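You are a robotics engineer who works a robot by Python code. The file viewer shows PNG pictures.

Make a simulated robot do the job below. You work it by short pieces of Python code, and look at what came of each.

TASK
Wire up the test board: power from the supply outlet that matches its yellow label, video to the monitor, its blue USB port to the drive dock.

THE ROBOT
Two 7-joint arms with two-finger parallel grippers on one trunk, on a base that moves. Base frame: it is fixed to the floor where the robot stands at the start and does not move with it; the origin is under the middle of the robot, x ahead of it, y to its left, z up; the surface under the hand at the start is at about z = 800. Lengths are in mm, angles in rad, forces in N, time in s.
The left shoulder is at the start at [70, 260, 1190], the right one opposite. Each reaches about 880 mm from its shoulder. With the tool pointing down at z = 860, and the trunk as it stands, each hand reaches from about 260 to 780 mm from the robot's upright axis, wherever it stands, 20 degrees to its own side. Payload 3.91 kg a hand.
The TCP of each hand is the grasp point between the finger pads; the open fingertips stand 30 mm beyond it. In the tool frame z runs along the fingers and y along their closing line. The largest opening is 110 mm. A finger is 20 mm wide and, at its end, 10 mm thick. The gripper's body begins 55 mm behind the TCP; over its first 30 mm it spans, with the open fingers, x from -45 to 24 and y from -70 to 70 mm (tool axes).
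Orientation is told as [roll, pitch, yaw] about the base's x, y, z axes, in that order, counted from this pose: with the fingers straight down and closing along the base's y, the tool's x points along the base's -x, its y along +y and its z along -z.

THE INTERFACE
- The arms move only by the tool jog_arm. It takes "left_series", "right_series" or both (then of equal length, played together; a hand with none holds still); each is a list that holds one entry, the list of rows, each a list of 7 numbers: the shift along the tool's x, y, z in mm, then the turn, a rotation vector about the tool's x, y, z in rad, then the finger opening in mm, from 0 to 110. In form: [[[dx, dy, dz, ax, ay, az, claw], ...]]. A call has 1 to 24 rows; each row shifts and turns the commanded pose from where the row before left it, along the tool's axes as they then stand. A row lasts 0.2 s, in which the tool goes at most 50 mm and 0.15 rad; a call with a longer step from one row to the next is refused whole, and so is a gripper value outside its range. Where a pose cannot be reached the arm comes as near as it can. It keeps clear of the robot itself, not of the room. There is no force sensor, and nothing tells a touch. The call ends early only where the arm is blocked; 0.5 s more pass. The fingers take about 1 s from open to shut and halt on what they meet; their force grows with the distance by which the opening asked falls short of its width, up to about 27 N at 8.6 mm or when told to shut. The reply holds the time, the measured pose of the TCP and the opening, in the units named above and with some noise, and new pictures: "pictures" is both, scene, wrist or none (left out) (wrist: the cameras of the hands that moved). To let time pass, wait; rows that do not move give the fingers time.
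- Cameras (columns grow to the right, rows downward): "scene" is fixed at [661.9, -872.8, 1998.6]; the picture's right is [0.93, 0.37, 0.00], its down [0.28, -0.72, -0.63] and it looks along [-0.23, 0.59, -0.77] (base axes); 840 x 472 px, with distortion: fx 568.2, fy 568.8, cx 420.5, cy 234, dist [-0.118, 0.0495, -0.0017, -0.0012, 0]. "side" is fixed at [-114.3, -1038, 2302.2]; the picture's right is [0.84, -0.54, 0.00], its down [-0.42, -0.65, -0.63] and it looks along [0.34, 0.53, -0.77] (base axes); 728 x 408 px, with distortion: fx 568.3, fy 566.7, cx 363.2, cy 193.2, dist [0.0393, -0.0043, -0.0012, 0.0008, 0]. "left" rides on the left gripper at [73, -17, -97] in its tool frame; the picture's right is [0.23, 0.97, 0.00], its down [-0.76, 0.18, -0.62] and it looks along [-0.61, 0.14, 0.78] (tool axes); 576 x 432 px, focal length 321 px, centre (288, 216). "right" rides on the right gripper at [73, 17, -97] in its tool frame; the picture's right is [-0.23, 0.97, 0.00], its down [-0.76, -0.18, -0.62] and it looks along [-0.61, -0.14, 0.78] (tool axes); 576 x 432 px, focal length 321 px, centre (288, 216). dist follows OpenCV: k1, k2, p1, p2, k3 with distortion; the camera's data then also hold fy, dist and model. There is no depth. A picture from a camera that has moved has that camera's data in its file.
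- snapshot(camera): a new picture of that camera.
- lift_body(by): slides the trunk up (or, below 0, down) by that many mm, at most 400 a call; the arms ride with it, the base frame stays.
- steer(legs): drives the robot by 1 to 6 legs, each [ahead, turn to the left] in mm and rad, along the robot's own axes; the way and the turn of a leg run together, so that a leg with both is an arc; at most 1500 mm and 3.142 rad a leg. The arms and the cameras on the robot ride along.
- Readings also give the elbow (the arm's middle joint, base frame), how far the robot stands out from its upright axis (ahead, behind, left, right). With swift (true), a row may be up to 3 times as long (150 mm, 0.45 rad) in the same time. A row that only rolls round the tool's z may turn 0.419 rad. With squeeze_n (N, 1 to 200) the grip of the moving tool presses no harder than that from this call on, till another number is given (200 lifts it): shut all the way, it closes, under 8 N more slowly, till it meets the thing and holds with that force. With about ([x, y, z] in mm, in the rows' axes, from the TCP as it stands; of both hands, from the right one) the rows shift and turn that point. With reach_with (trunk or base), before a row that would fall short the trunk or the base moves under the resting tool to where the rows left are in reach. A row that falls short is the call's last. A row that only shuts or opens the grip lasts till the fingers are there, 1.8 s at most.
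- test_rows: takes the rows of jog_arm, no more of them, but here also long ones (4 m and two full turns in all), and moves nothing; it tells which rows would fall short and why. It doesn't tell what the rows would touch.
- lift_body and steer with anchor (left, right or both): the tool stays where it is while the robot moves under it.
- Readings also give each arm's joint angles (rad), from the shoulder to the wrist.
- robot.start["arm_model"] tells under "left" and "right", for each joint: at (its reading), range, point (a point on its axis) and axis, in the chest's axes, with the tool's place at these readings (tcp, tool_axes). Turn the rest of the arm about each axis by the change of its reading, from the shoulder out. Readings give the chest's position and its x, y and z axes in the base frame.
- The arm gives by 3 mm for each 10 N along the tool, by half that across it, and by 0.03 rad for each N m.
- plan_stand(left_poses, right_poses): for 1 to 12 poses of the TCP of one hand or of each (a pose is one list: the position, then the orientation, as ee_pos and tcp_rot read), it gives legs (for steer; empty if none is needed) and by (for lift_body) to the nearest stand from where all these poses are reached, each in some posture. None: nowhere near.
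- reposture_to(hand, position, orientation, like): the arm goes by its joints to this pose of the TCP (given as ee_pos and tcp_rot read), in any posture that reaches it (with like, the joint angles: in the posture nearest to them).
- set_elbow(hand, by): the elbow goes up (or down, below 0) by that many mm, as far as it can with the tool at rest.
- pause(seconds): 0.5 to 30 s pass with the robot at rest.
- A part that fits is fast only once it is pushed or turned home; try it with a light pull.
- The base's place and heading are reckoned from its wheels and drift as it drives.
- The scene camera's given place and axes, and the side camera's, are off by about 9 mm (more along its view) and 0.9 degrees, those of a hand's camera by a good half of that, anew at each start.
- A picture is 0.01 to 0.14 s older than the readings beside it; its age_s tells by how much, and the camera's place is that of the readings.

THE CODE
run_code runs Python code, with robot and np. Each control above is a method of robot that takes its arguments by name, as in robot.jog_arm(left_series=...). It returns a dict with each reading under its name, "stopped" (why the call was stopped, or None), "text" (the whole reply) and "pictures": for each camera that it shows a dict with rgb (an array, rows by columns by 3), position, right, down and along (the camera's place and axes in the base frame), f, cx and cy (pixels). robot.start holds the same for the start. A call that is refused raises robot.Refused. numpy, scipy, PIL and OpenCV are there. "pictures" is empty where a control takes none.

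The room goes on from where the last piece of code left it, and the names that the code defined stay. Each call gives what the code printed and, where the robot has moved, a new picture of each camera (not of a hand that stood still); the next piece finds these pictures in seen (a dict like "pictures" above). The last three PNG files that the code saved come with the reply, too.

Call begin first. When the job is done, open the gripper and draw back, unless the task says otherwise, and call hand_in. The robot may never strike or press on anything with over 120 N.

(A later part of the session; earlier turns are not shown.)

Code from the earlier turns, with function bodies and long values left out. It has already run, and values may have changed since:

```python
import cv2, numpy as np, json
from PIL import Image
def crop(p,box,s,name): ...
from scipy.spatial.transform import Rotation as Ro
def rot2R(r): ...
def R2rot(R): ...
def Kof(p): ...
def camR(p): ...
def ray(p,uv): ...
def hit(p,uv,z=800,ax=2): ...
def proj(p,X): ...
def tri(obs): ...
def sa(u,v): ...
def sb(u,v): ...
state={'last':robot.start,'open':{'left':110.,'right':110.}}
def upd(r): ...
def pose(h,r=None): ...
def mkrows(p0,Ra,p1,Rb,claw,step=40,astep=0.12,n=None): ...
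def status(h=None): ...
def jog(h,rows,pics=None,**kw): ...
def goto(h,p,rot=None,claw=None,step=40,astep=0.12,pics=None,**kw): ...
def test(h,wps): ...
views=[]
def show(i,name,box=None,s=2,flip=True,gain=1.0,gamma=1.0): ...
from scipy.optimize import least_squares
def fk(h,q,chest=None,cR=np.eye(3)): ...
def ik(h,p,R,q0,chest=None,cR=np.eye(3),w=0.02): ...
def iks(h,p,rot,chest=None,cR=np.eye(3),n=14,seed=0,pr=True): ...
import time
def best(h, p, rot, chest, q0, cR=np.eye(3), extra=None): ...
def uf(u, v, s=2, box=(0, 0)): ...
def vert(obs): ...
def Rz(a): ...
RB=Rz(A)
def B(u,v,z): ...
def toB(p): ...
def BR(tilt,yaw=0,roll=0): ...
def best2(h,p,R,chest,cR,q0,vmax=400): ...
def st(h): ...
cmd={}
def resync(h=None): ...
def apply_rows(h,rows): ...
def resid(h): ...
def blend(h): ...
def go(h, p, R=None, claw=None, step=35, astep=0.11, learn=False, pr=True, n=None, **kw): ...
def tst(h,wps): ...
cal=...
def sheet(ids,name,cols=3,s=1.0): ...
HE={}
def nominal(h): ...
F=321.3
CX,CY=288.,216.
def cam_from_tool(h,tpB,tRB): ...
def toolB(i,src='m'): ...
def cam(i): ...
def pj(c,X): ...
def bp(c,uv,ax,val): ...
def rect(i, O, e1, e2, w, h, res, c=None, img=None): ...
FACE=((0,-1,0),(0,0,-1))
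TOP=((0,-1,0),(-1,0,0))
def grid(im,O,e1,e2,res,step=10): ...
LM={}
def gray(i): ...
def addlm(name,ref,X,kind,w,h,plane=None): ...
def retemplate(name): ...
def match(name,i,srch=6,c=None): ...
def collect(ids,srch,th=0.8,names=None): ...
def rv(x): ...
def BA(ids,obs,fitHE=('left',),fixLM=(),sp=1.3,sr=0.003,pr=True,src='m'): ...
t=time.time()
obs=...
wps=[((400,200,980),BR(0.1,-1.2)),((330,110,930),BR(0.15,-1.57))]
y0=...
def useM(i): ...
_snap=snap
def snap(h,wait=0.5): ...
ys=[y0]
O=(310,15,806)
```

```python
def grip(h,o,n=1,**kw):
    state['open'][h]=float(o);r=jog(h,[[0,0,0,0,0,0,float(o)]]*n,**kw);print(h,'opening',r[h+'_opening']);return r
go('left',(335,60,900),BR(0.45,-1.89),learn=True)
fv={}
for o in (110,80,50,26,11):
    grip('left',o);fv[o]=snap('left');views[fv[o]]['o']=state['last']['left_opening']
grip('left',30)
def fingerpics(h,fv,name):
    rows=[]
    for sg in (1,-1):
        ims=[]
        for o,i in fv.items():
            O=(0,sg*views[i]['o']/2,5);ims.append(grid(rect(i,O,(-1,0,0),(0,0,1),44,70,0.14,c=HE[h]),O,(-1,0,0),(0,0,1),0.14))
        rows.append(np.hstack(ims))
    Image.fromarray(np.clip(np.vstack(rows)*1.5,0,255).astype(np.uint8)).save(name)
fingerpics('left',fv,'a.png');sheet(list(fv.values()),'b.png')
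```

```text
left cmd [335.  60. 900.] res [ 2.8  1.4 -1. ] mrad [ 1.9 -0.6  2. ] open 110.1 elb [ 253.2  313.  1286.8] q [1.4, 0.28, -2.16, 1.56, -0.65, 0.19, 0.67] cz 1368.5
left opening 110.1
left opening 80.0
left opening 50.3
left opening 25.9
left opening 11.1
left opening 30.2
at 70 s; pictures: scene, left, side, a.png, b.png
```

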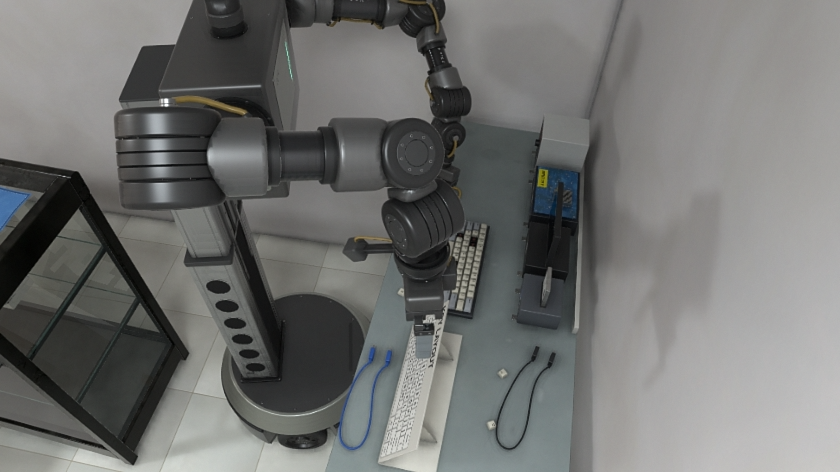

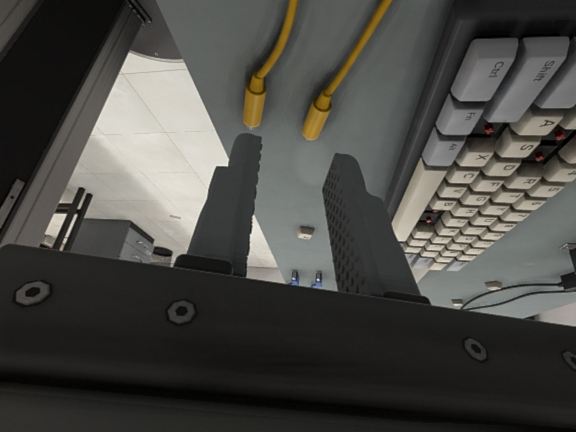

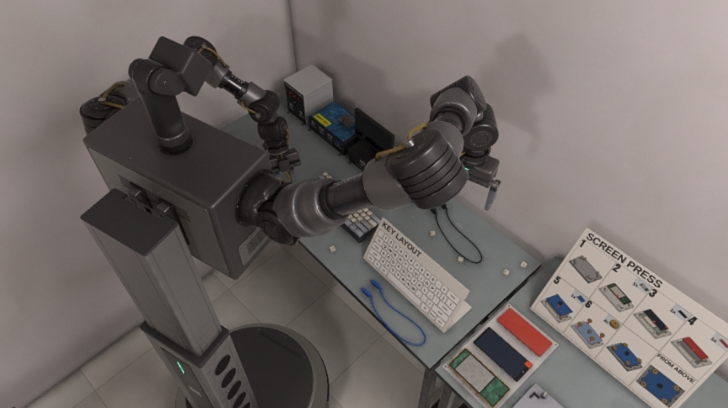

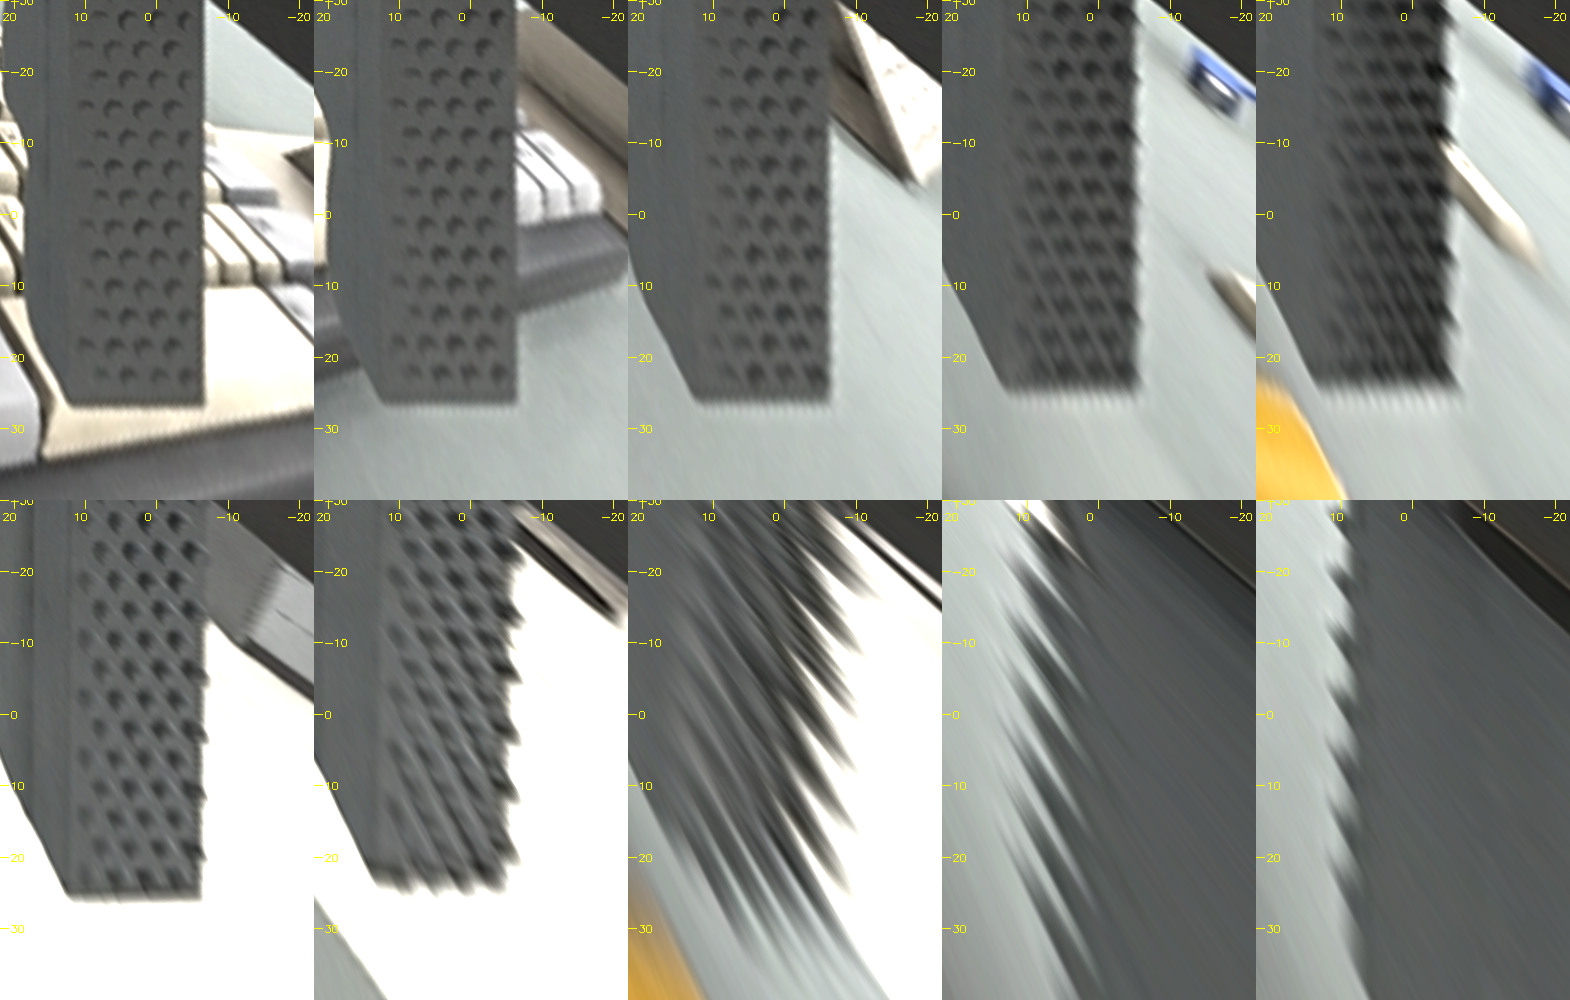

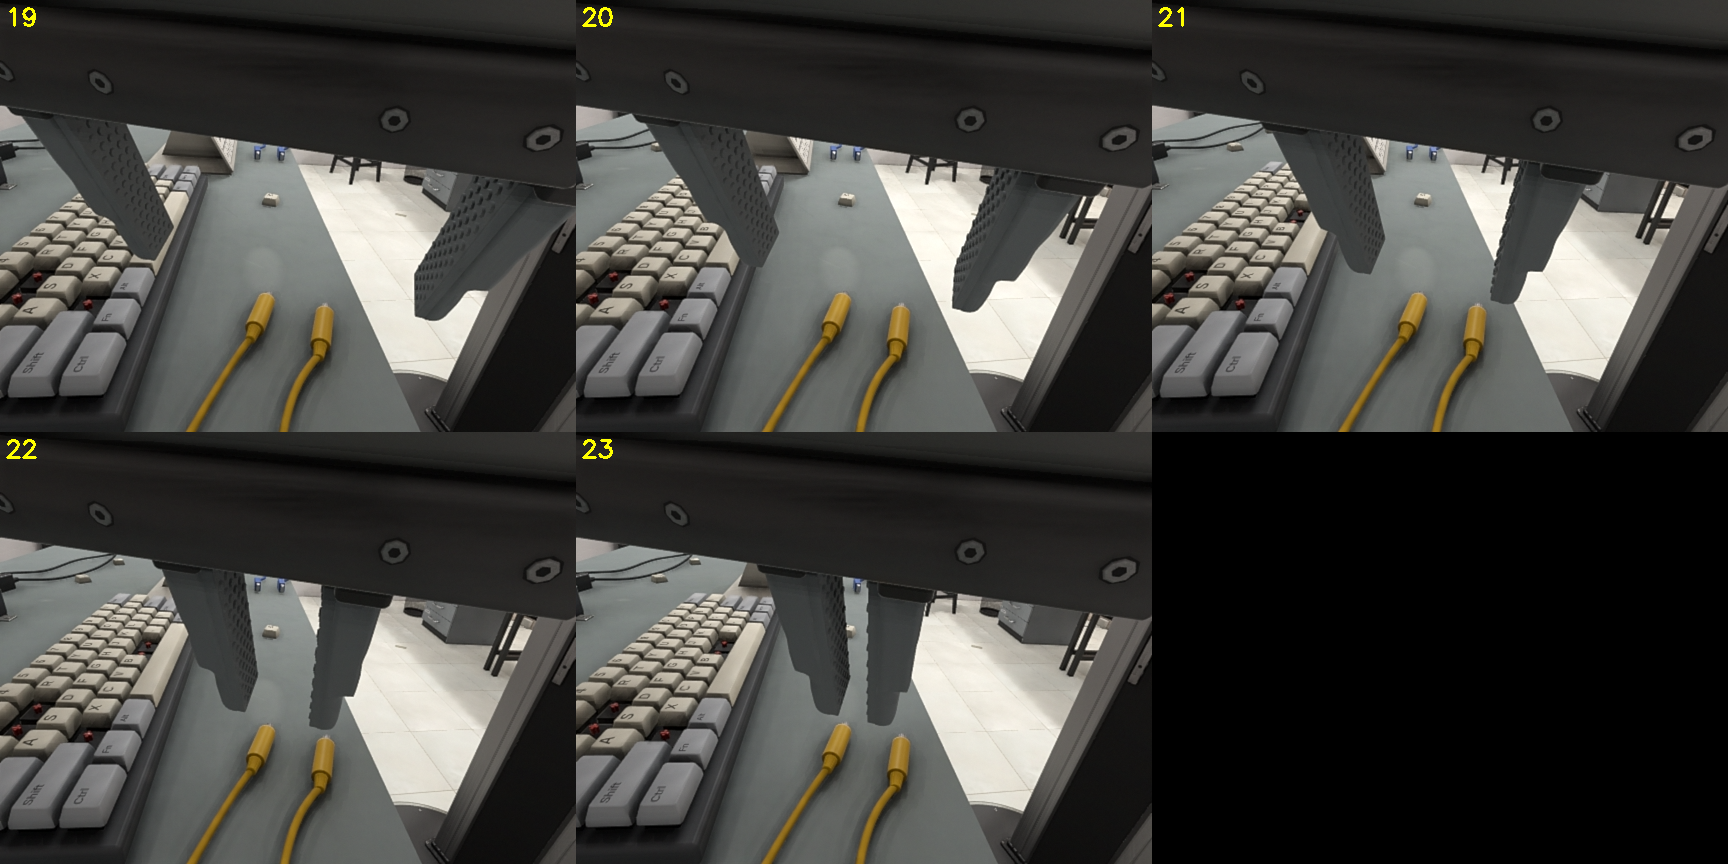

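```python
FC={}
def setFC(h,Pold,Ptrue):
    t,Rc=HE[h];FC[h]=((np.array(Pold)-t)@Rc.T,np.array(Ptrue,float))
setFC('left',[(-7.7,55.8,28.0),(-7.7,-55.6,28.0),(-7.7,55.8,-25)],[(-9.55,55.7,29.6),(-9.55,-55.7,29.6),(-9.55,55.7,-23.4)])
def BA(ids,obs,fitHE=('left',),fixLM=(),sp=0.9,sr=0.0025,pr=True,src='m',off=None):
    names=sorted({o[1] for o in obs}-set(fixLM));ni={n:k for k,n in enumerate(names)};vi={i:k for k,i in enumerate(ids)}
    nh=6*len(fitHE);nv=6*len(ids)
    NOM={h:nominal(h) for h in fitHE}
    tools=[toolB(i,src) for i in ids]
    oi=np.array([vi[o[0]] for o in obs]);ouv=np.array([o[2] for o in obs]);ow=np.array([1/(0.08+2*(1-o[3])) for o in obs])
    def unpack(x):
        he=dict(HE)
        for k,h in enumerate(fitHE): he[h]=(NOM[h][0]+x[6*k:6*k+3],rv(x[6*k+3:6*k+6]/100)@NOM[h][1])
        cs=[];ts=[]
        for k,i in enumerate(ids):
            d=x[nh+6*k:nh+6*k+6];tp=tools[k][0]+d[:3];tR=rv(d[3:]/100)@tools[k][1];t,Rc=he[views[i]['hand']]
            cs.append((tp+tR@t,Rc@tR.T));ts.append((tp,tR))
        return he,cs,ts,x[nh+nv:].reshape(-1,3)
    def f(x):
        he,cs,ts,Xs=unpack(x)
        X=np.array([Xs[ni[o[1]]] if o[1] in ni else LM[o[1]]['X'] for o in obs])
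        Cp=np.array([c[0] for c in cs])[oi];CR=np.array([c[1] for c in cs])[oi]
        y=np.einsum('nij,nj->ni',CR,X-Cp);e=(np.c_[F*y[:,0]/y[:,2]+CX,F*y[:,1]/y[:,2]+CY]-ouv)*ow[:,None]
        en=np.linalg.norm(e,axis=1,keepdims=True)+1e-9;e=e*np.sqrt(np.log1p((en/2)**2))*2/en
        d=x[nh:nh+nv].reshape(-1,6)/np.array([sp]*3+[sr*100]*3)
        hh=x[:nh].reshape(-1,6)/np.array([4]*3+[.8]*3)
        fc=[((FC[h][0]@he[h][1]+he[h][0]-FC[h][1])/0.3).ravel() for h in fitHE if h in FC]
        return np.concatenate([e.ravel(),d.ravel(),hh.ravel()]+fc)
    x0=np.r_[np.zeros(nh+nv),np.array([LM[n]['X'] for n in names]).ravel()]
    s=least_squares(f,x0,loss='linear',max_nfev=60)
    he,cs,ts,Xs=unpack(s.x)
    for h in fitHE: HE[h]=he[h]
    for k,i in enumerate(ids): views[i]['cam']=cs[k];views[i]['tool']=ts[k]
    for n in names: LM[n]['X']=Xs[ni[n]]
    err=np.array([np.linalg.norm(pj(cam(o[0]),LM[o[1]]['X'])-o[2]) for o in obs])
    if pr:
        cov=np.linalg.pinv(s.jac.T@s.jac)
        with np.printoptions(precision=2): print('HE',s.x[:nh],'sd',np.sqrt(np.diag(cov))[:nh],'px med %.2f max %.2f n %d'%(np.median(err),err.max(),len(obs)))
    return err
for n in ('c1','c2','c6'): LM.pop(n)
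obs=[o for o in obs if o[1] in LM];obs0=list(obs)
BA(cal,obs)
for n in LM: retemplate(n);print(n,LM[n]['X'])
for i in ys+list(fv.values()): useM(i)
# rendered-silhouette fit of the barrel plug
def cyl(c,P,d,s0,s1,r0,r1=None):
    r1=r0 if r1 is None else r1
    a=np.cross(d,[0,0,1.]);a/=np.linalg.norm(a);b=np.cross(d,a);th=np.linspace(0,2*np.pi,40,endpoint=False)
    ring=np.outer(np.cos(th),a)+np.outer(np.sin(th),b)
    return cv2.convexHull(pj(c,np.r_[P+d*s0+ring*r0,P+d*s1+ring*r1]).astype(np.float32))[:,0,:]
def dvec(yaw,pit): return np.array([np.cos(yaw)*np.cos(pit),np.sin(yaw)*np.cos(pit),np.sin(pit)])
def overlay(i,polys,ctr,half=45,s=6,gain=1.0):
    x0,y0=int(ctr[0])-half,int(ctr[1])-half
    M=np.array([[1/s,0,x0],[0,1/s,y0]],float)
    im=cv2.warpAffine(np.ascontiguousarray(views[i]['rgb']),M,(2*half*s,2*half*s),flags=cv2.INTER_CUBIC|cv2.WARP_INVERSE_MAP)
    im=np.clip(im*float(gain),0,255).astype(np.uint8)
    for pl,col in polys:
        q=((np.array(pl)-[x0,y0])*s*16).astype(np.int32)
        cv2.polylines(im,[q],True,col,1,cv2.LINE_AA,4)
    return np.ascontiguousarray(im[::-1,::-1])
def barrel(c,P,d): return [(cyl(c,P,d,-28,0,5.5),(255,0,0)),(cyl(c,P,d,0,9.5,2.75),(0,255,0))]
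def yel(i):
    im=views[i]['rgb'].astype(np.float32);return ((im[...,0]-im[...,2])/(im.sum(2)+10)).astype(np.float32)
from scipy.ndimage import map_coordinates
def edgepts(i,poly,img,sp=1.0,rng=2.5,minstep=0.2):
    out=[];n=len(poly);ctr=poly.mean(0);per=np.r_[poly,poly[:1]];L=np.r_[0,np.cumsum(np.linalg.norm(np.diff(per,axis=0),axis=1))]
    for s_ in np.arange(0,L[-1],sp):
        k=np.searchsorted(L,s_,side='right')-1;t=(per[k+1]-per[k])/(L[k+1]-L[k]+1e-9);p=per[k]+t*(s_-L[k]);nn=np.array([t[1],-t[0]])
        if nn@(p-ctr)<0: nn=-nn
        ts=np.arange(-rng,rng+.01,.25);q=p+ts[:,None]*nn;pr=map_coordinates(img,[q[:,1],q[:,0]],order=1)
        hi,lo=pr[:3].mean(),pr[-3:].mean()
        if hi-lo<minstep: continue
        out.append(p+nn*(-rng+.25*(np.clip((pr-lo)/(hi-lo),0,1).sum()-.5)))
    return np.array(out).reshape(-1,2)
def sdist(poly,pts):
    pl=poly.astype(np.float64);a=pl;b=np.roll(pl,-1,0);t=b-a;ln=np.linalg.norm(t,axis=1);ok=ln>1e-3;a=a[ok];t=t[ok]/ln[ok,None]
    nn=np.c_[t[:,1],-t[:,0]];nn*=np.sign(((a-pl.mean(0))*nn).sum(1))[:,None]
    return (pts@nn.T-(a*nn).sum(1)).max(1)
def hull(uv):
    idx=cv2.convexHull(uv.astype(np.float32),returnPoints=False)[:,0];return uv[idx]
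def cyl(c,P,d,s0,s1,r0,r1=None):
    r1=r0 if r1 is None else r1
    a=np.cross(d,[0,0,1.]);a/=np.linalg.norm(a);b=np.cross(d,a);th=np.linspace(0,2*np.pi,40,endpoint=False)
    ring=np.outer(np.cos(th),a)+np.outer(np.sin(th),b)
    return hull(pj(c,np.r_[P+d*s0+ring*r0,P+d*s1+ring*r1]))
def yel(i):
    im=views[i]['rgb'].astype(np.float32);return (im[...,0]-im[...,2])/100
def fitbarrel(ids,x0,free=True,rngs=(5,3,2,2)):
    x=np.r_[x0,np.zeros(3*len(ids))]
    def model(x,k): return cyl(cam(ids[k]),x[:3]+x[7+3*k:10+3*k],dvec(x[3],x[4]),-x[5],0,x[6])
    for rng in rngs:
        E=[edgepts(i,model(x,k),yel(i),rng=rng,minstep=0.4) for k,i in enumerate(ids)]
        def f(x): return np.concatenate([sdist(model(x,k),E[k]) for k in range(len(ids))]+[x[7:]/(1.0 if free else .05)*.7,[(x[5]-28)*.3,(x[6]-5.5)*.3,x[4]*20]])
        s=least_squares(f,x,loss='soft_l1',f_scale=0.3);x=s.x
    return x,np.median(np.abs(s.fun))
idsY=ys+[fv[11]]
with np.printoptions(precision=3):
    xa,e=fitbarrel(idsY,[333,-6.5,804,-1.89,0,28,5.5]);print(xa,e)
    xb,e=fitbarrel(idsY,[295,5.5,804,-1.86,0,28,5.5]);print(xb,e)
Image.fromarray(np.vstack([np.hstack([overlay(i,barrel(cam(i),x[:3]+x[7+3*k:10+3*k],dvec(x[3],x[4])),pj(cam(i),x[:3]-10*dvec(x[3],x[4])),40,4) for k,i in enumerate(idsY)]) for x in (xa,xb)])).save('a.png')
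```

```text
HE [-4.96 -1.99  4.    0.74 -0.59  0.03] sd [0.33 0.32 0.28 0.25 0.21 0.22] px med 0.02 max 0.25 n 144
p12 [607.4 407.  844.1]
p19 [608.1 347.  844. ]
pw [608.8 274.9 844.4]
pv [609.2 226.9 844.4]
pu2 [609.8 178.8 844.8]
pu3 [610.2 134.1 844.8]
t12 [607.5 406.4 827.2]
t19 [608.1 346.5 827.6]
tPO [608.9 274.8 827.5]
tVI [609.4 226.8 827.4]
tU2 [609.8 178.7 827.4]
tU3 [610.4 134.  827.2]
tTE [609.4 227.3 811.1]
tBO [609.8 186.5 811. ]
lL [630.4 269.2 864.6]
lR [630.6 224.3 864.7]
c3 [662.8 222.7 863.4]
c4 [674.  252.  863.2]
c5 [707.3 217.9 863.6]
[332.819  -7.332 805.274  -1.873  -0.04   27.847   5.779   0.701  -0.086  -0.014  -0.202   0.379  -0.327   1.096  -0.44    0.152  -0.528   0.016
   0.648  -0.307   0.094  -0.268] 0.03447174299475364
[294.57    5.068 805.631  -1.869  -0.009  27.64    5.804   0.619  -0.104  -0.127  -0.099   0.474  -0.106   1.034  -0.499   0.148  -0.696   0.015
   1.231  -0.386   0.095  -0.481] 0.03772672240093655
at 70 s; pictures: a.png
```

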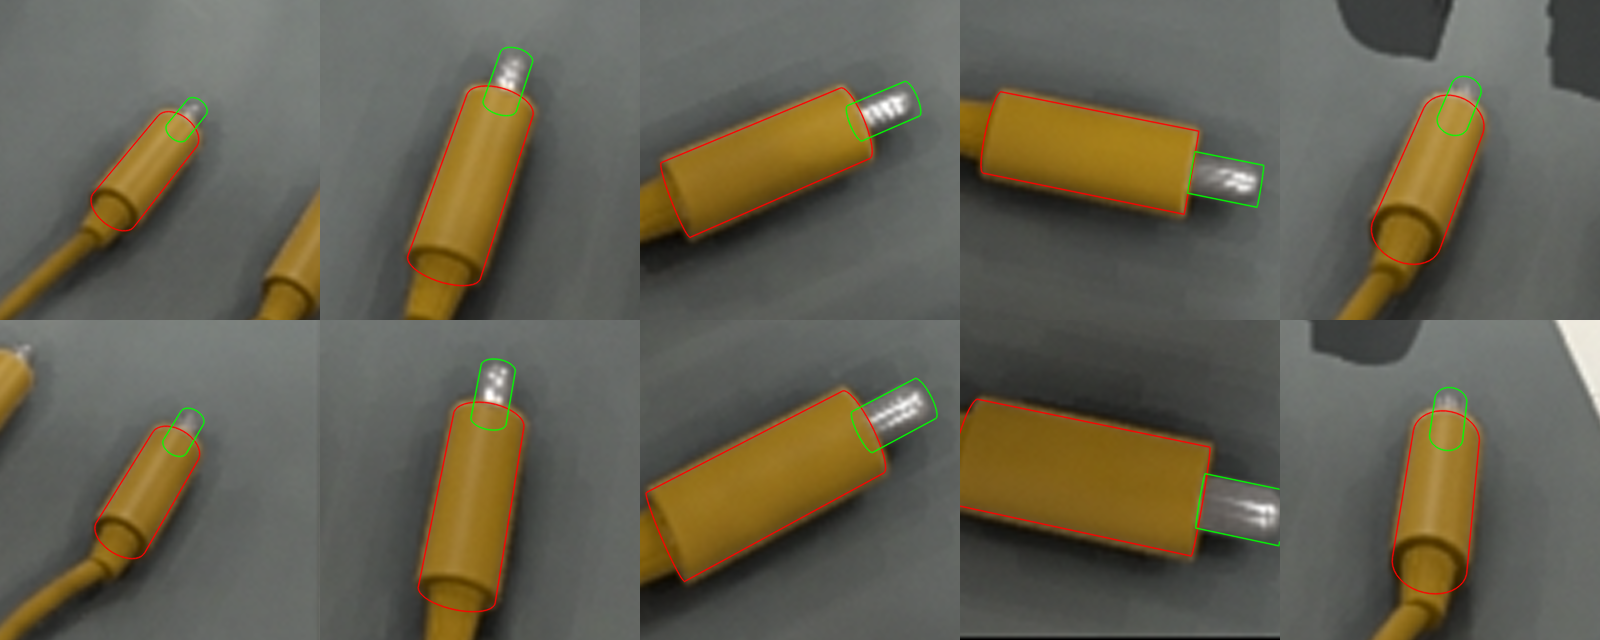

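```python
def triB(obs):
    A_=np.zeros((3,3));b=np.zeros(3);rs=[]
    for i,uv in obs:
        c=cam(i);v=c[1].T@np.array([(uv[0]-CX)/F,(uv[1]-CY)/F,1]);v/=np.linalg.norm(v);M=np.eye(3)-np.outer(v,v);A_+=M;b+=M@c[0];rs.append((M,c[0]))
    X=np.linalg.solve(A_,b);return X,np.array([np.linalg.norm(M@(X-o)) for M,o in rs])
print('knob',triB([(7,uf(804-576,170,1)),(5,uf(45,327)),(11,uf(1203-1152,686-432,1))]))
def lift(by,**kw):
    z0=state['last']['chest position'][2]
    upd(robot.lift_body(by=by,**kw));resync();st('left');st('right')
lift(-50,anchor='left')
def RtB(tilt,yaw,roll=0): return RB.T@BR(tilt,yaw,roll)
def tcp_for(Pw,Ptool,Rb): return np.array(Pw,float)-(RB.T@Rb)@np.array(Ptool,float)
th=0.42;yawA=-1.873;RA=BR(th,yawA)
zg=30-(5.4-10*np.sin(th))/np.cos(th);print(zg)
GA=np.array([332.8,-7.3,805.7])-15.5*dvec(yawA,0)
TA=tcp_for(GA,(0,0,zg),RA);print(TA)
if tst('left',[(TA+[0,0,20],RA),(TA,RA)]):
    go('left',TA+[0,0,20],RA,claw=28,learn=True)
    g0=snap('left')
    x,e=fitbarrel([g0],xa[:7],free=False)
    with np.printoptions(precision=3): print(x,e)
    Image.fromarray(overlay(g0,barrel(cam(g0),x[:3],dvec(x[3],x[4])),pj(cam(g0),x[:3]),80,5)).save('a.png')
```

```text
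knob (array([596.7, 375.4, 880.9]), array([0.5, 1.1, 1.4]))
left B [337.1  61.1 899. ] rpy [-0.002, -0.448, -1.886] open 30.2 elbowB [ 253.6  325.8 1273.9] q [1.49, 0.31, -2.14, 1.68, -0.68, 0.2, 0.75] chestz 1320.2 t 71.1
right B [ 435.  -541.2 1274.5] rpy [-0.001, 0.0, 0.293] open 109.9 elbowB [ 201.3 -618.7 1576.5] q [-0.04, 2.32, 0.01, 1.98, -1.18, 0.66, 2.13] chestz 1320.2 t 71.1
28.551734216655834
[340.9  18.6 831.8]
test: every row is in reach
left cmd [340.9  18.6 851.8] res [-3.  -2.1  0.5] mrad [-2.9  0.9  0. ] open 27.8 elb [ 266.4  282.6 1232.6] q [1.38, 0.19, -2.14, 1.57, -0.67, 0.12, 0.77] cz 1320.1
[332.972  -5.798 807.221  -1.866  -0.069  27.956   5.722  -0.     -0.      0.   ] 0.02689389021986699
at 73 s; pictures: scene, right, left, side, a.png
```

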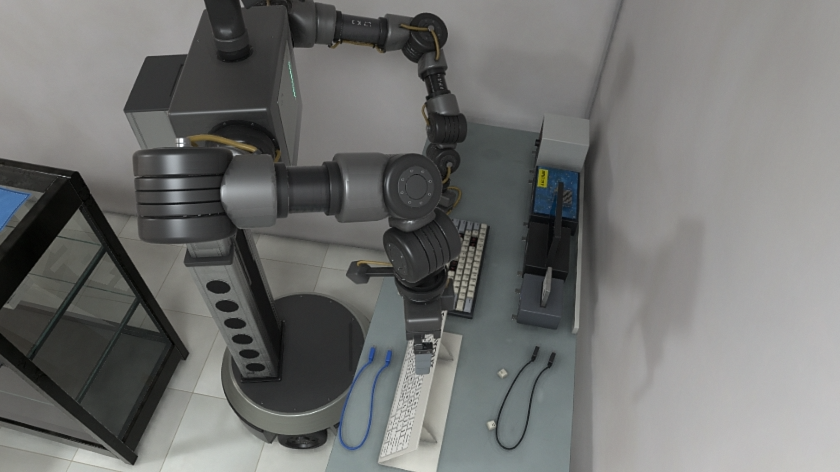

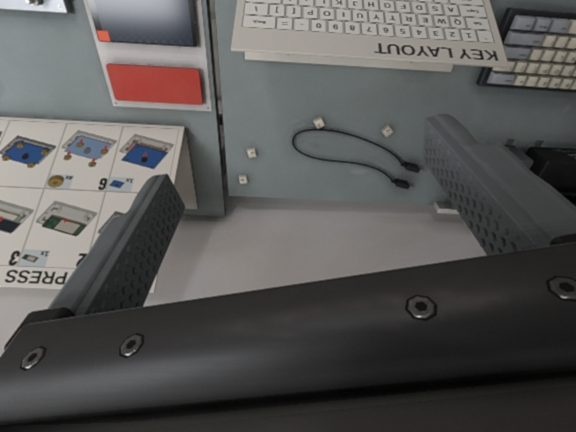

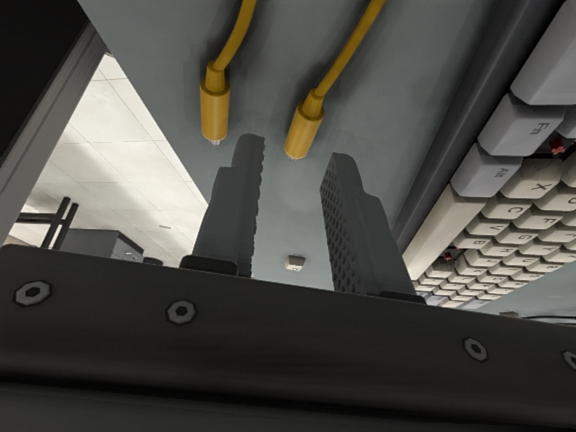

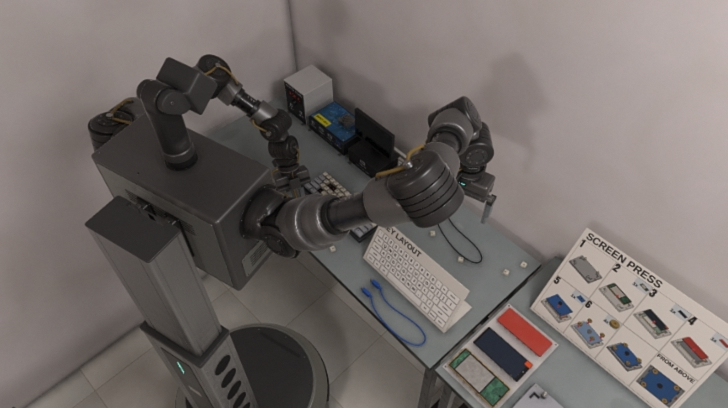

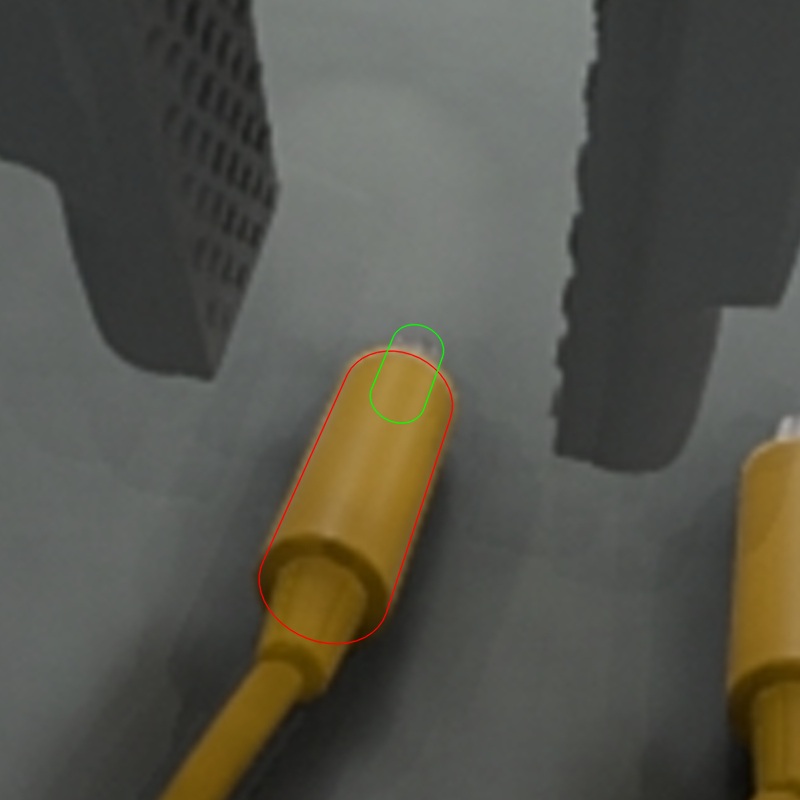

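```python
def fitb1(ids,x0,pit=None,rngs=(5,3,2,2),mask=None,wp=100):
    # radius and length known; pose only
    x=np.array(x0[:5],float);pit=x[4] if pit is None else pit
    def model(x,k): return cyl(cam(ids[k]),x[:3],dvec(x[3],x[4]),-27.8,0,5.79)
    for rng in rngs:
        E=[edgepts(i,model(x,k),yel(i),rng=rng,minstep=0.4) for k,i in enumerate(ids)]
        if mask: E=[e[mask(i,e)] for i,e in zip(ids,E)]
        def f(x): return np.concatenate([sdist(model(x,k),E[k]) for k in range(len(ids))]+[[(x[4]-pit)*wp]])
        s=least_squares(f,x,loss='soft_l1',f_scale=0.3);x=s.x
    return x,np.median(np.abs(s.fun)),[len(e) for e in E]
def toolof(i):
    c=cam(i);t,Rc=HE[views[i]['hand']];tR=c[1].T@Rc;return c[0]-tR@t,tR
def rel(h,d,**kw): return go(h,toB(cmd[h][0])+np.array(d,float),**kw)
x,e,n=fitb1([g0],xa);tp,tR=toolof(g0)
G=x[:3]-15.5*dvec(x[3],x[4]);d=G-(tp+tR@[0,0,zg])
with np.printoptions(precision=3): print(x,e,n,'need',d,'in tool',tR.T@d)
rel('left',d+[0,0,4],step=10);g1=snap('left')
x,e,n=fitb1([g1],xa);tp,tR=toolof(g1)
G=x[:3]-15.5*dvec(x[3],x[4]);d=G-(tp+tR@[0,0,zg])
with np.printoptions(precision=3): print(x,e,n,'need',d,'in tool',tR.T@d,'corner z',(tp+tR@[10,0,30])[2])
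Image.fromarray(overlay(g1,barrel(cam(g1),x[:3],dvec(x[3],x[4])),pj(cam(g1),x[:3]),80,5)).save('a.png')
```

```text
[332.745  -7.315 806.093  -1.872  -0.042] 0.03260382610153556 [135] need [  3.055   1.921 -19.719] in tool [10.601  2.306 16.858]
left cmd [342.4  19.5 836.3] res [ 1.  -2.   1.1] mrad [-1.4  0.4 -2. ] open 27.8 elb [ 265.7  277.2 1223.4] q [1.36, 0.18, -2.15, 1.51, -0.66, 0.14, 0.73] cz 1320.1
[332.898  -7.425 806.537  -1.875  -0.046] 0.035616013045626005 [131] need [-2.38   1.102 -4.218] in tool [ 2.04  -2.601  3.707] corner z 806.0391746347634
at 74 s; pictures: scene, left, side, a.png
```

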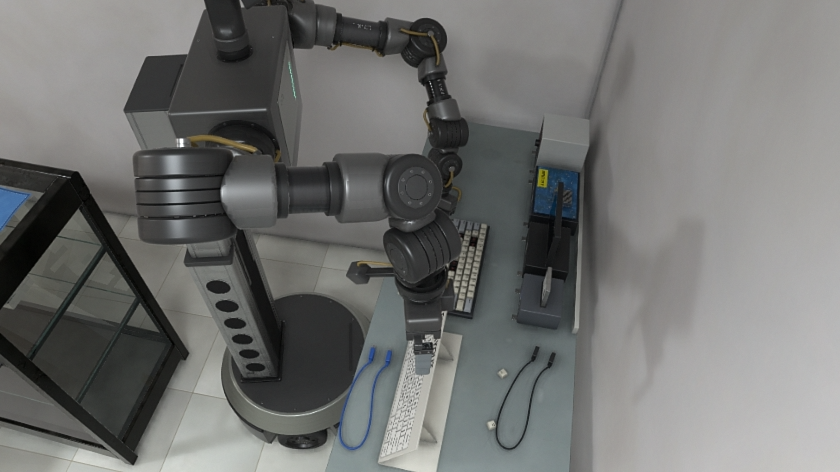

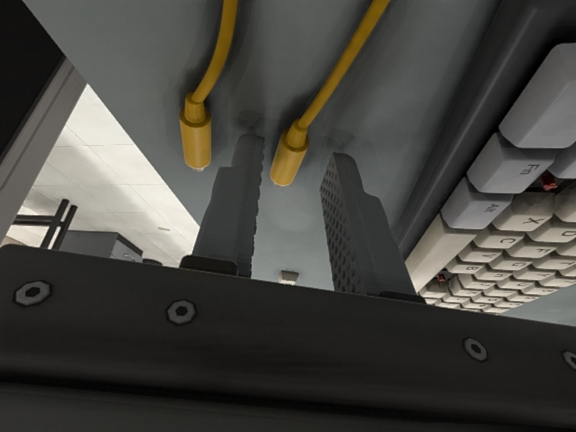

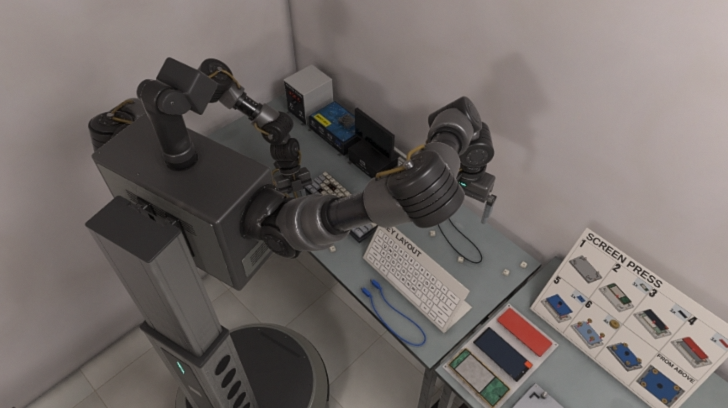

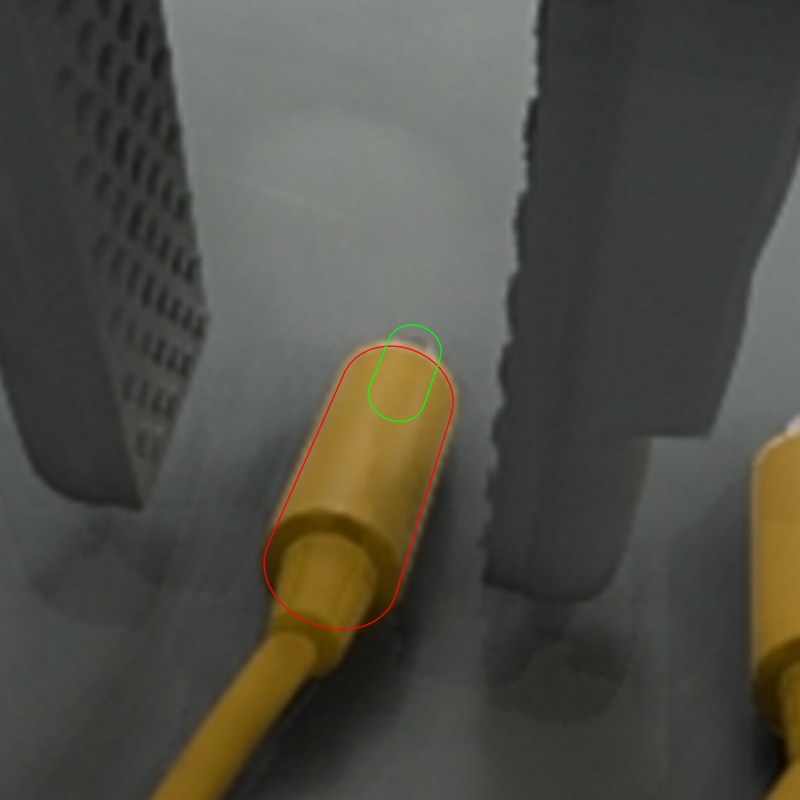

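```python
def chk(h='left'):
    i=snap(h);x,e,n=fitb1([i],xa);tp,tR=toolof(i)
    G=x[:3]-15.5*dvec(x[3],x[4]);d=G-(tp+tR@[0,0,zg])
    with np.printoptions(precision=3): print(x,n,'need',d,'in tool',tR.T@d,'corner above table',(tp+tR@[10,0,30])[2]-(x[2]-5.8))
    return i,x,d
rel('left',[-1.8,0.8,-4.5],step=10);g2,x,d=chk()
```

```text
left cmd [340.6  20.3 831.8] res [1.  1.5 1. ] mrad [-1.4  0.4 -2. ] open 27.8 elb [ 263.5  277.  1217.8] q [1.35, 0.18, -2.15, 1.5, -0.65, 0.14, 0.72] cz 1320.1
[332.42   -5.979 806.463  -1.877  -0.043] [119] need [-1.047 -1.6    0.569] in tool [-1.911 -0.52   0.235] corner above table 0.4761729929308558
at 75 s; pictures: scene, left, side
```

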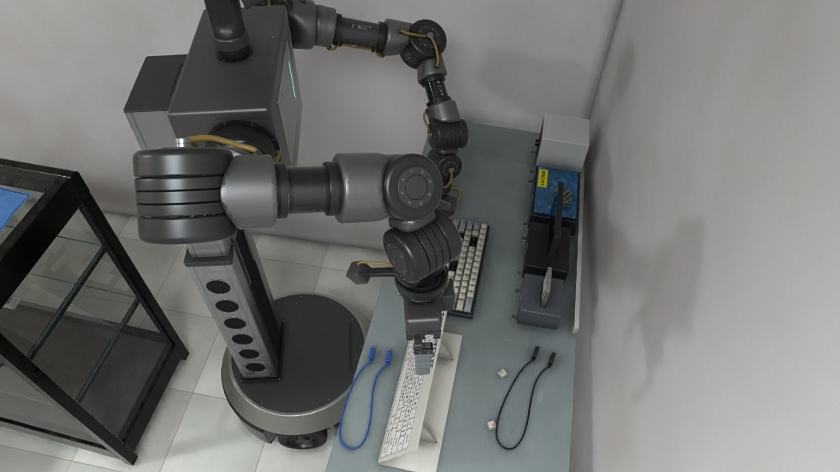

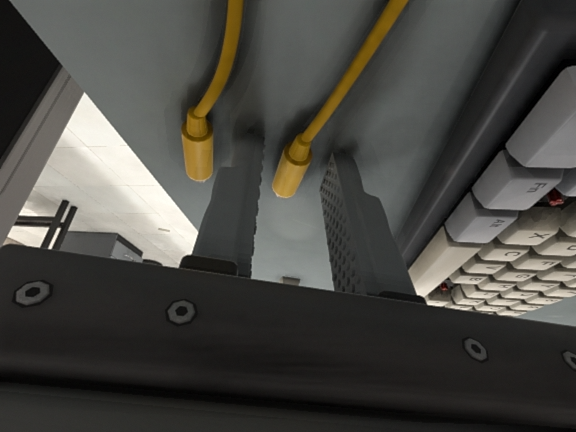

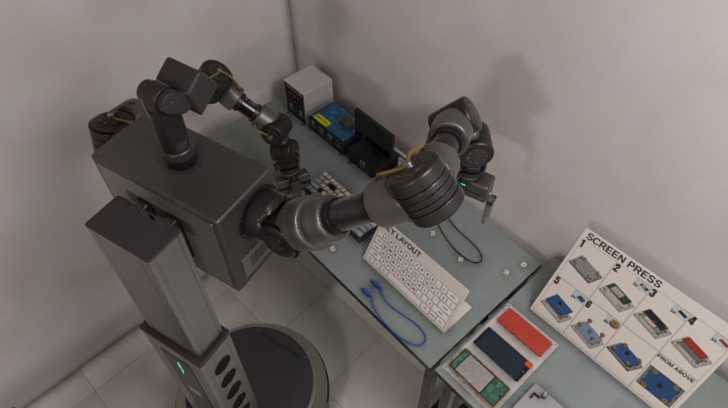

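```python
rel('left',[-0.8,-1.3,0.2],step=10);g3,x,d=chk()
grip('left',0);g4=snap('left')
rel('left',[0,0,25],step=8);g5=snap('left')
def intool(i,x):
    tp,tR=toolof(i);return tR.T@(x[:3]-tp),tR.T@dvec(x[3],x[4])
def fromtool(i,P,d):
    tp,tR=toolof(i);X=tp+tR@P;dd=tR@d;return np.r_[X,np.arctan2(dd[1],dd[0]),np.arcsin(dd[2])]
Pt,dt=intool(g3,x);print(Pt,dt*100);Pt[1]=0
Image.fromarray(np.hstack([overlay(i,barrel(cam(i),fromtool(i,Pt,dt)[:3],dvec(*fromtool(i,Pt,dt)[3:])),(300,180),60,6) for i in (g4,g5)])).save('a.png')
```

```text
left cmd [339.8  19.  832. ] res [ 1.5  0.7 -0.2] mrad [-2.  -1.3  0.8] open 27.8 elb [ 264.   274.1 1219.7] q [1.35, 0.18, -2.15, 1.5, -0.66, 0.13, 0.73] cz 1320.1
[333.007  -7.565 804.652  -1.874  -0.044] [125] need [-0.366 -1.169 -0.238] in tool [-1.019 -0.     0.719] corner above table 1.2868115800009718
left opening 10.5
left cmd [339.8  19.  857. ] res [ 0.6 -0.4  0.9] mrad [-1.4  0.4  0. ] open 10.5 elb [ 269.1  283.9 1239.5] q [1.41, 0.19, -2.15, 1.58, -0.66, 0.14, 0.78] cz 1317.1
[-14.9  -0.   36.2] [-89.3   0.   45. ]
at 79 s; pictures: scene, left, side, a.png
```

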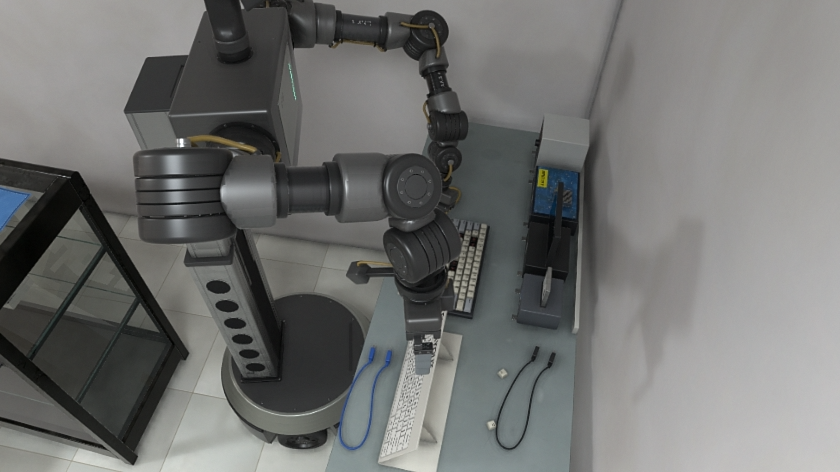

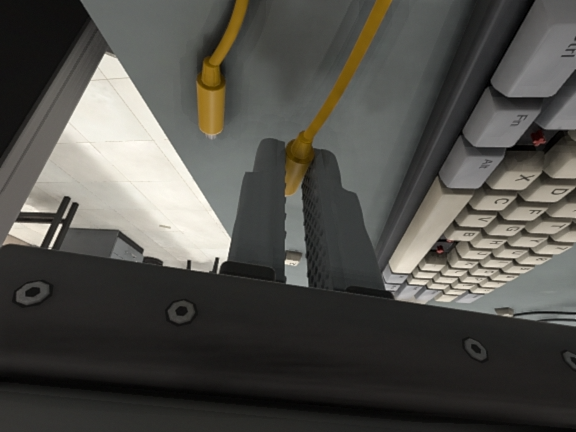

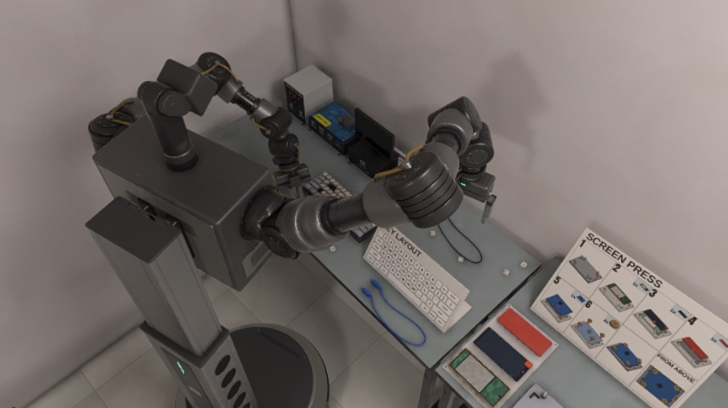

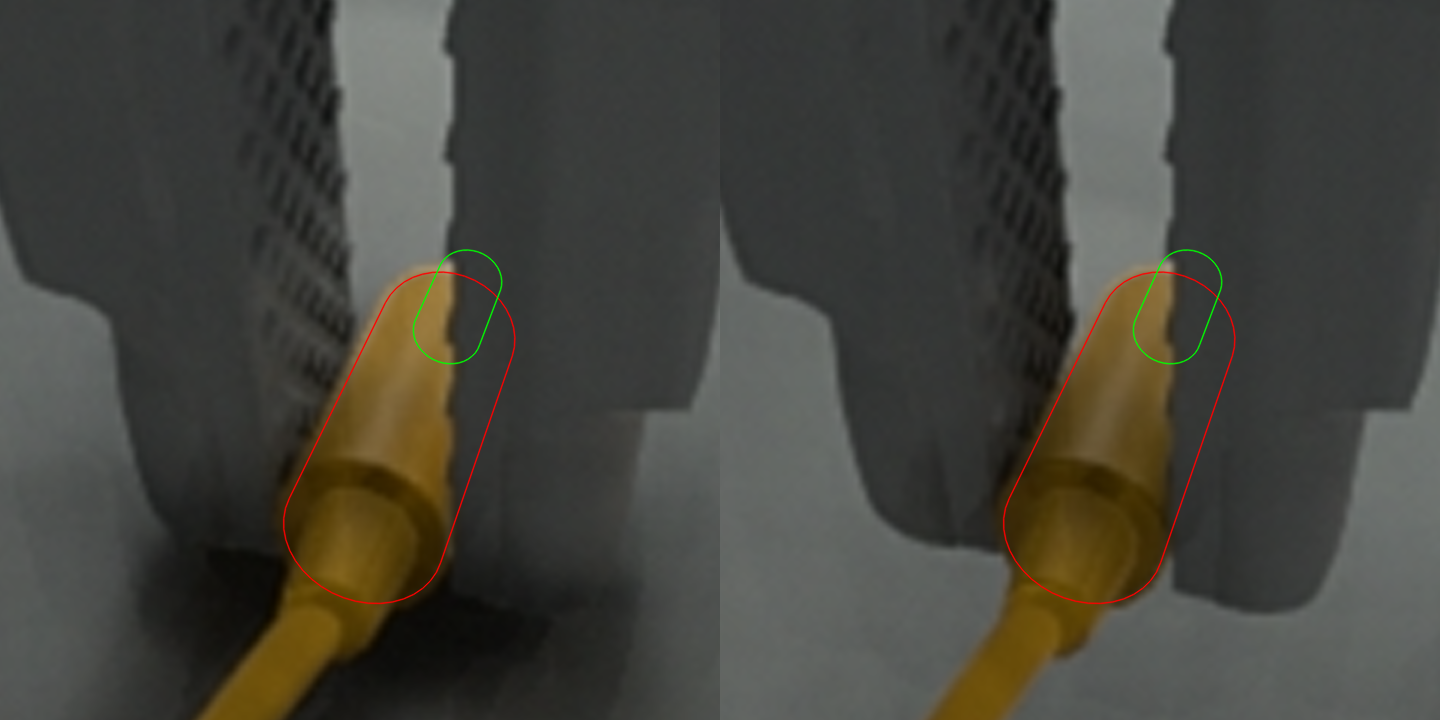

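```python
YAWB=0.0101
PtA,dtA=Pt.copy(),dt.copy();tiltA=np.arcsin(dtA[2]);print(tiltA)
RI=BR(tiltA,YAWB)
T0=tcp_for(LM['p19']['X']+[-45,0,0],PtA,RI);print(T0)
wps=[((345,60,900),BR(th,-1.7)),((400,190,905),BR(th,-0.9)),((480,300,895),BR(tiltA,-0.15)),(T0,RI)]
if tst('left',wps):
    for p,R in wps:
        go('left',p,R,step=20,astep=0.08,learn=True)
        if toB(state['last']['left_elbow'])[1]>425: print('elbow!');break
    a0=snap('left');show(a0,'a.png')
```

```text
0.4665483312913272
[533.5 346.7 869.7]
test: every row is in reach
left cmd [345.  60. 900.] res [2.6 1.3 2.9] mrad [-0.4 -2.7 -2.8] open 10.5 elb [ 248.8  334.  1271.1] q [1.49, 0.34, -2.1, 1.72, -0.7, 0.1, 0.92] cz 1317.1
left cmd [400. 190. 905.] res [ 0.  -0.1 -2.6] mrad [-2.  -3.9  2.8] open 10.5 elb [ 180.9  411.  1262.5] q [1.44, 0.61, -2.02, 1.68, -0.64, -0.09, 1.38] cz 1318.8
left cmd [480. 300. 895.] res [-0.4 -1.6 -0.3] mrad [-0.2 -1.4 -6. ] open 10.5 elb [ 174.8  409.3 1240.6] q [1.36, 0.62, -1.9, 1.39, -0.65, -0.23, 1.83] cz 1319.2
left cmd [533.5 346.7 869.7] res [-0.9  1.2 -2. ] mrad [-1.8 -2.5 -2. ] open 10.5 elb [ 208.   370.4 1214.7] q [1.31, 0.47, -1.9, 0.97, -0.62, -0.07, 1.83] cz 1315.6
at 88 s; pictures: scene, left, side, a.png
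```

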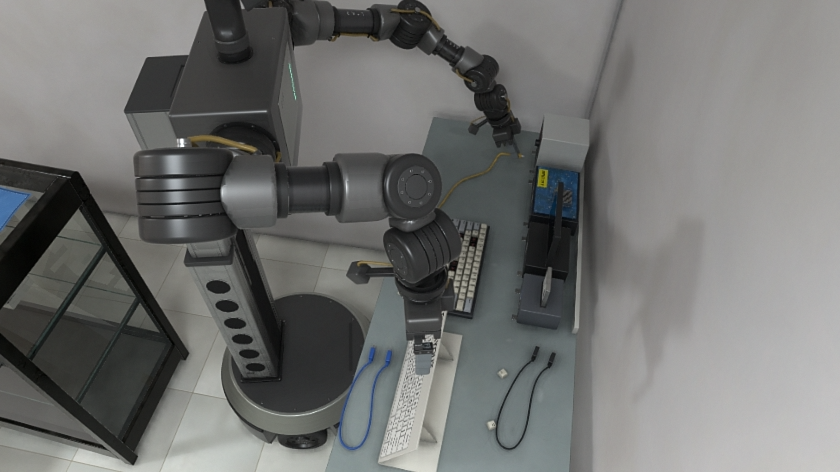

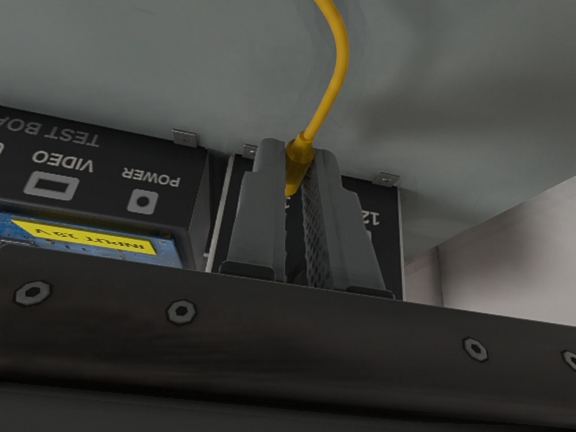

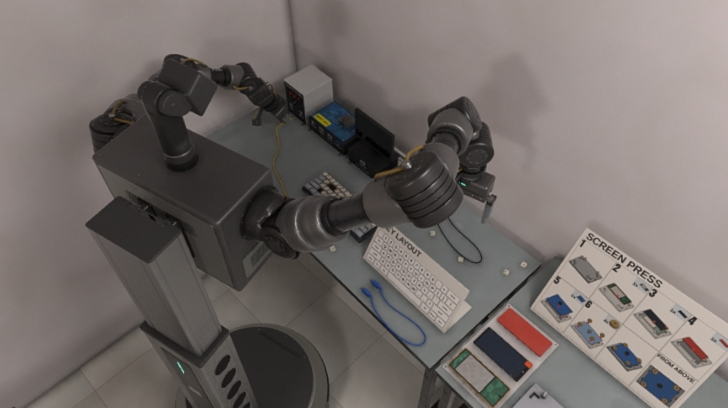

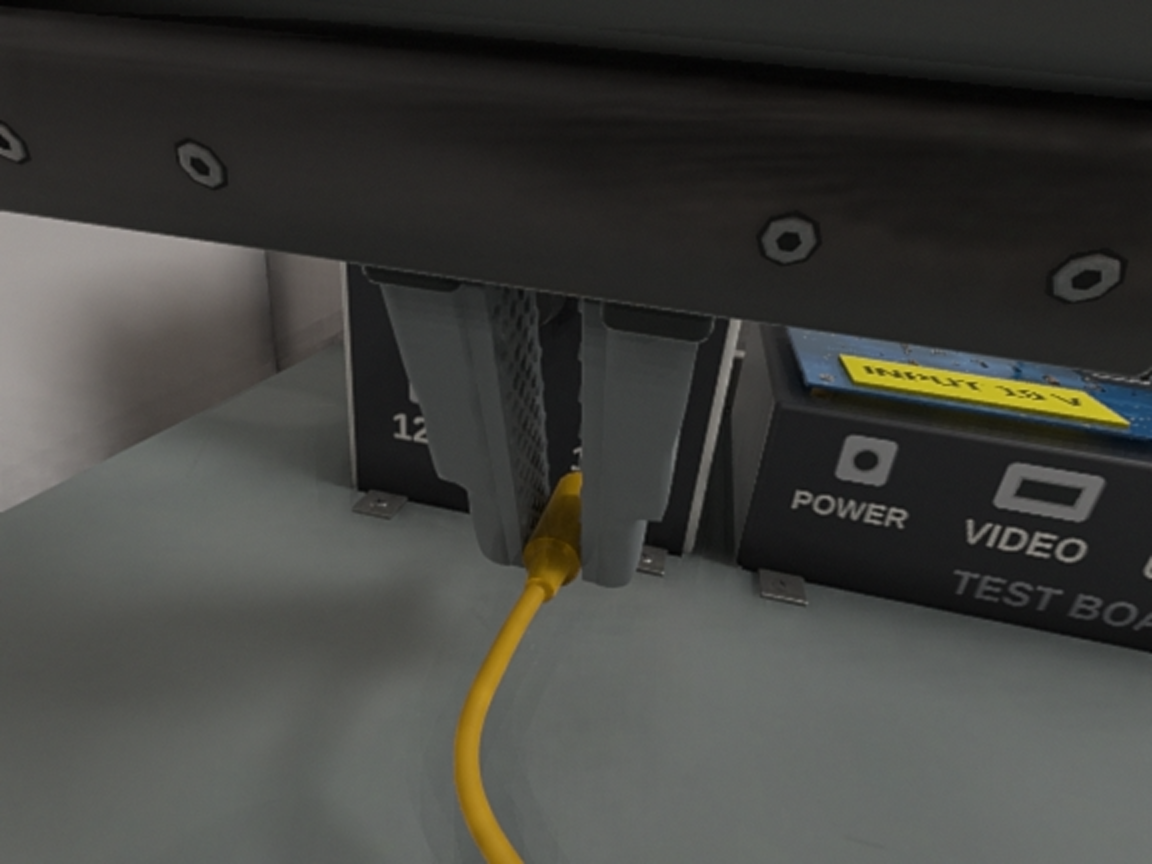

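```python
def chestnow():
    return np.array(state['last']['chest position']),np.array(state['last']['chest axes']).T
qRn=np.array([1.4,0.3,-2.1,1.4,-0.7,0,2.0])
for p,R in [((500,170,900),BR(.6,1.2)),((500,120,900),BR(.6,1.2)),((510,100,890),BR(.7,1.2)),((520,60,900),BR(.7,1.3)),((500,-50,1000),BR(.4,.9)),((480,-250,1150),BR(.1,.5))]:
    q,e,mg,j,el=best2('right',B(*p),R,*chestnow(),qRn)
    print(p,'e%.1f m%.2f j%d'%(e,mg,j),el,np.round(q,2).tolist())
```

```text
(500, 170, 900) e0.0 m0.28 j2 [ 382.5 -193.3 1165.5] [1.15, -0.13, -1.49, 0.87, -0.74, -0.35, 1.37]
(500, 120, 900) e0.0 m0.43 j2 [ 413.  -246.8 1178.5] [1.21, 0.03, -1.65, 1.14, -0.7, -0.34, 1.55]
(510, 100, 890) e0.0 m0.51 j2 [ 425.3 -275.9 1186.9] [1.25, 0.11, -1.85, 1.23, -0.46, -0.3, 1.6]
(520, 60, 900) e0.0 m0.61 j2 [ 440.7 -311.6 1211.2] [1.32, 0.21, -1.94, 1.33, -0.4, -0.18, 1.57]
(500, -50, 1000) e0.0 m0.51 j5 [ 459.1 -351.1 1324.4] [1.62, 0.33, -1.91, 1.76, -0.96, -0.3, 2.34]
(480, -250, 1150) e0.0 m0.26 j7 [ 396.6 -481.1 1491. ] [2.2, 0.63, -2.18, 2.08, -1.11, 0.25, 2.74]
at 88 s; pictures: none, as the robot has not moved
```

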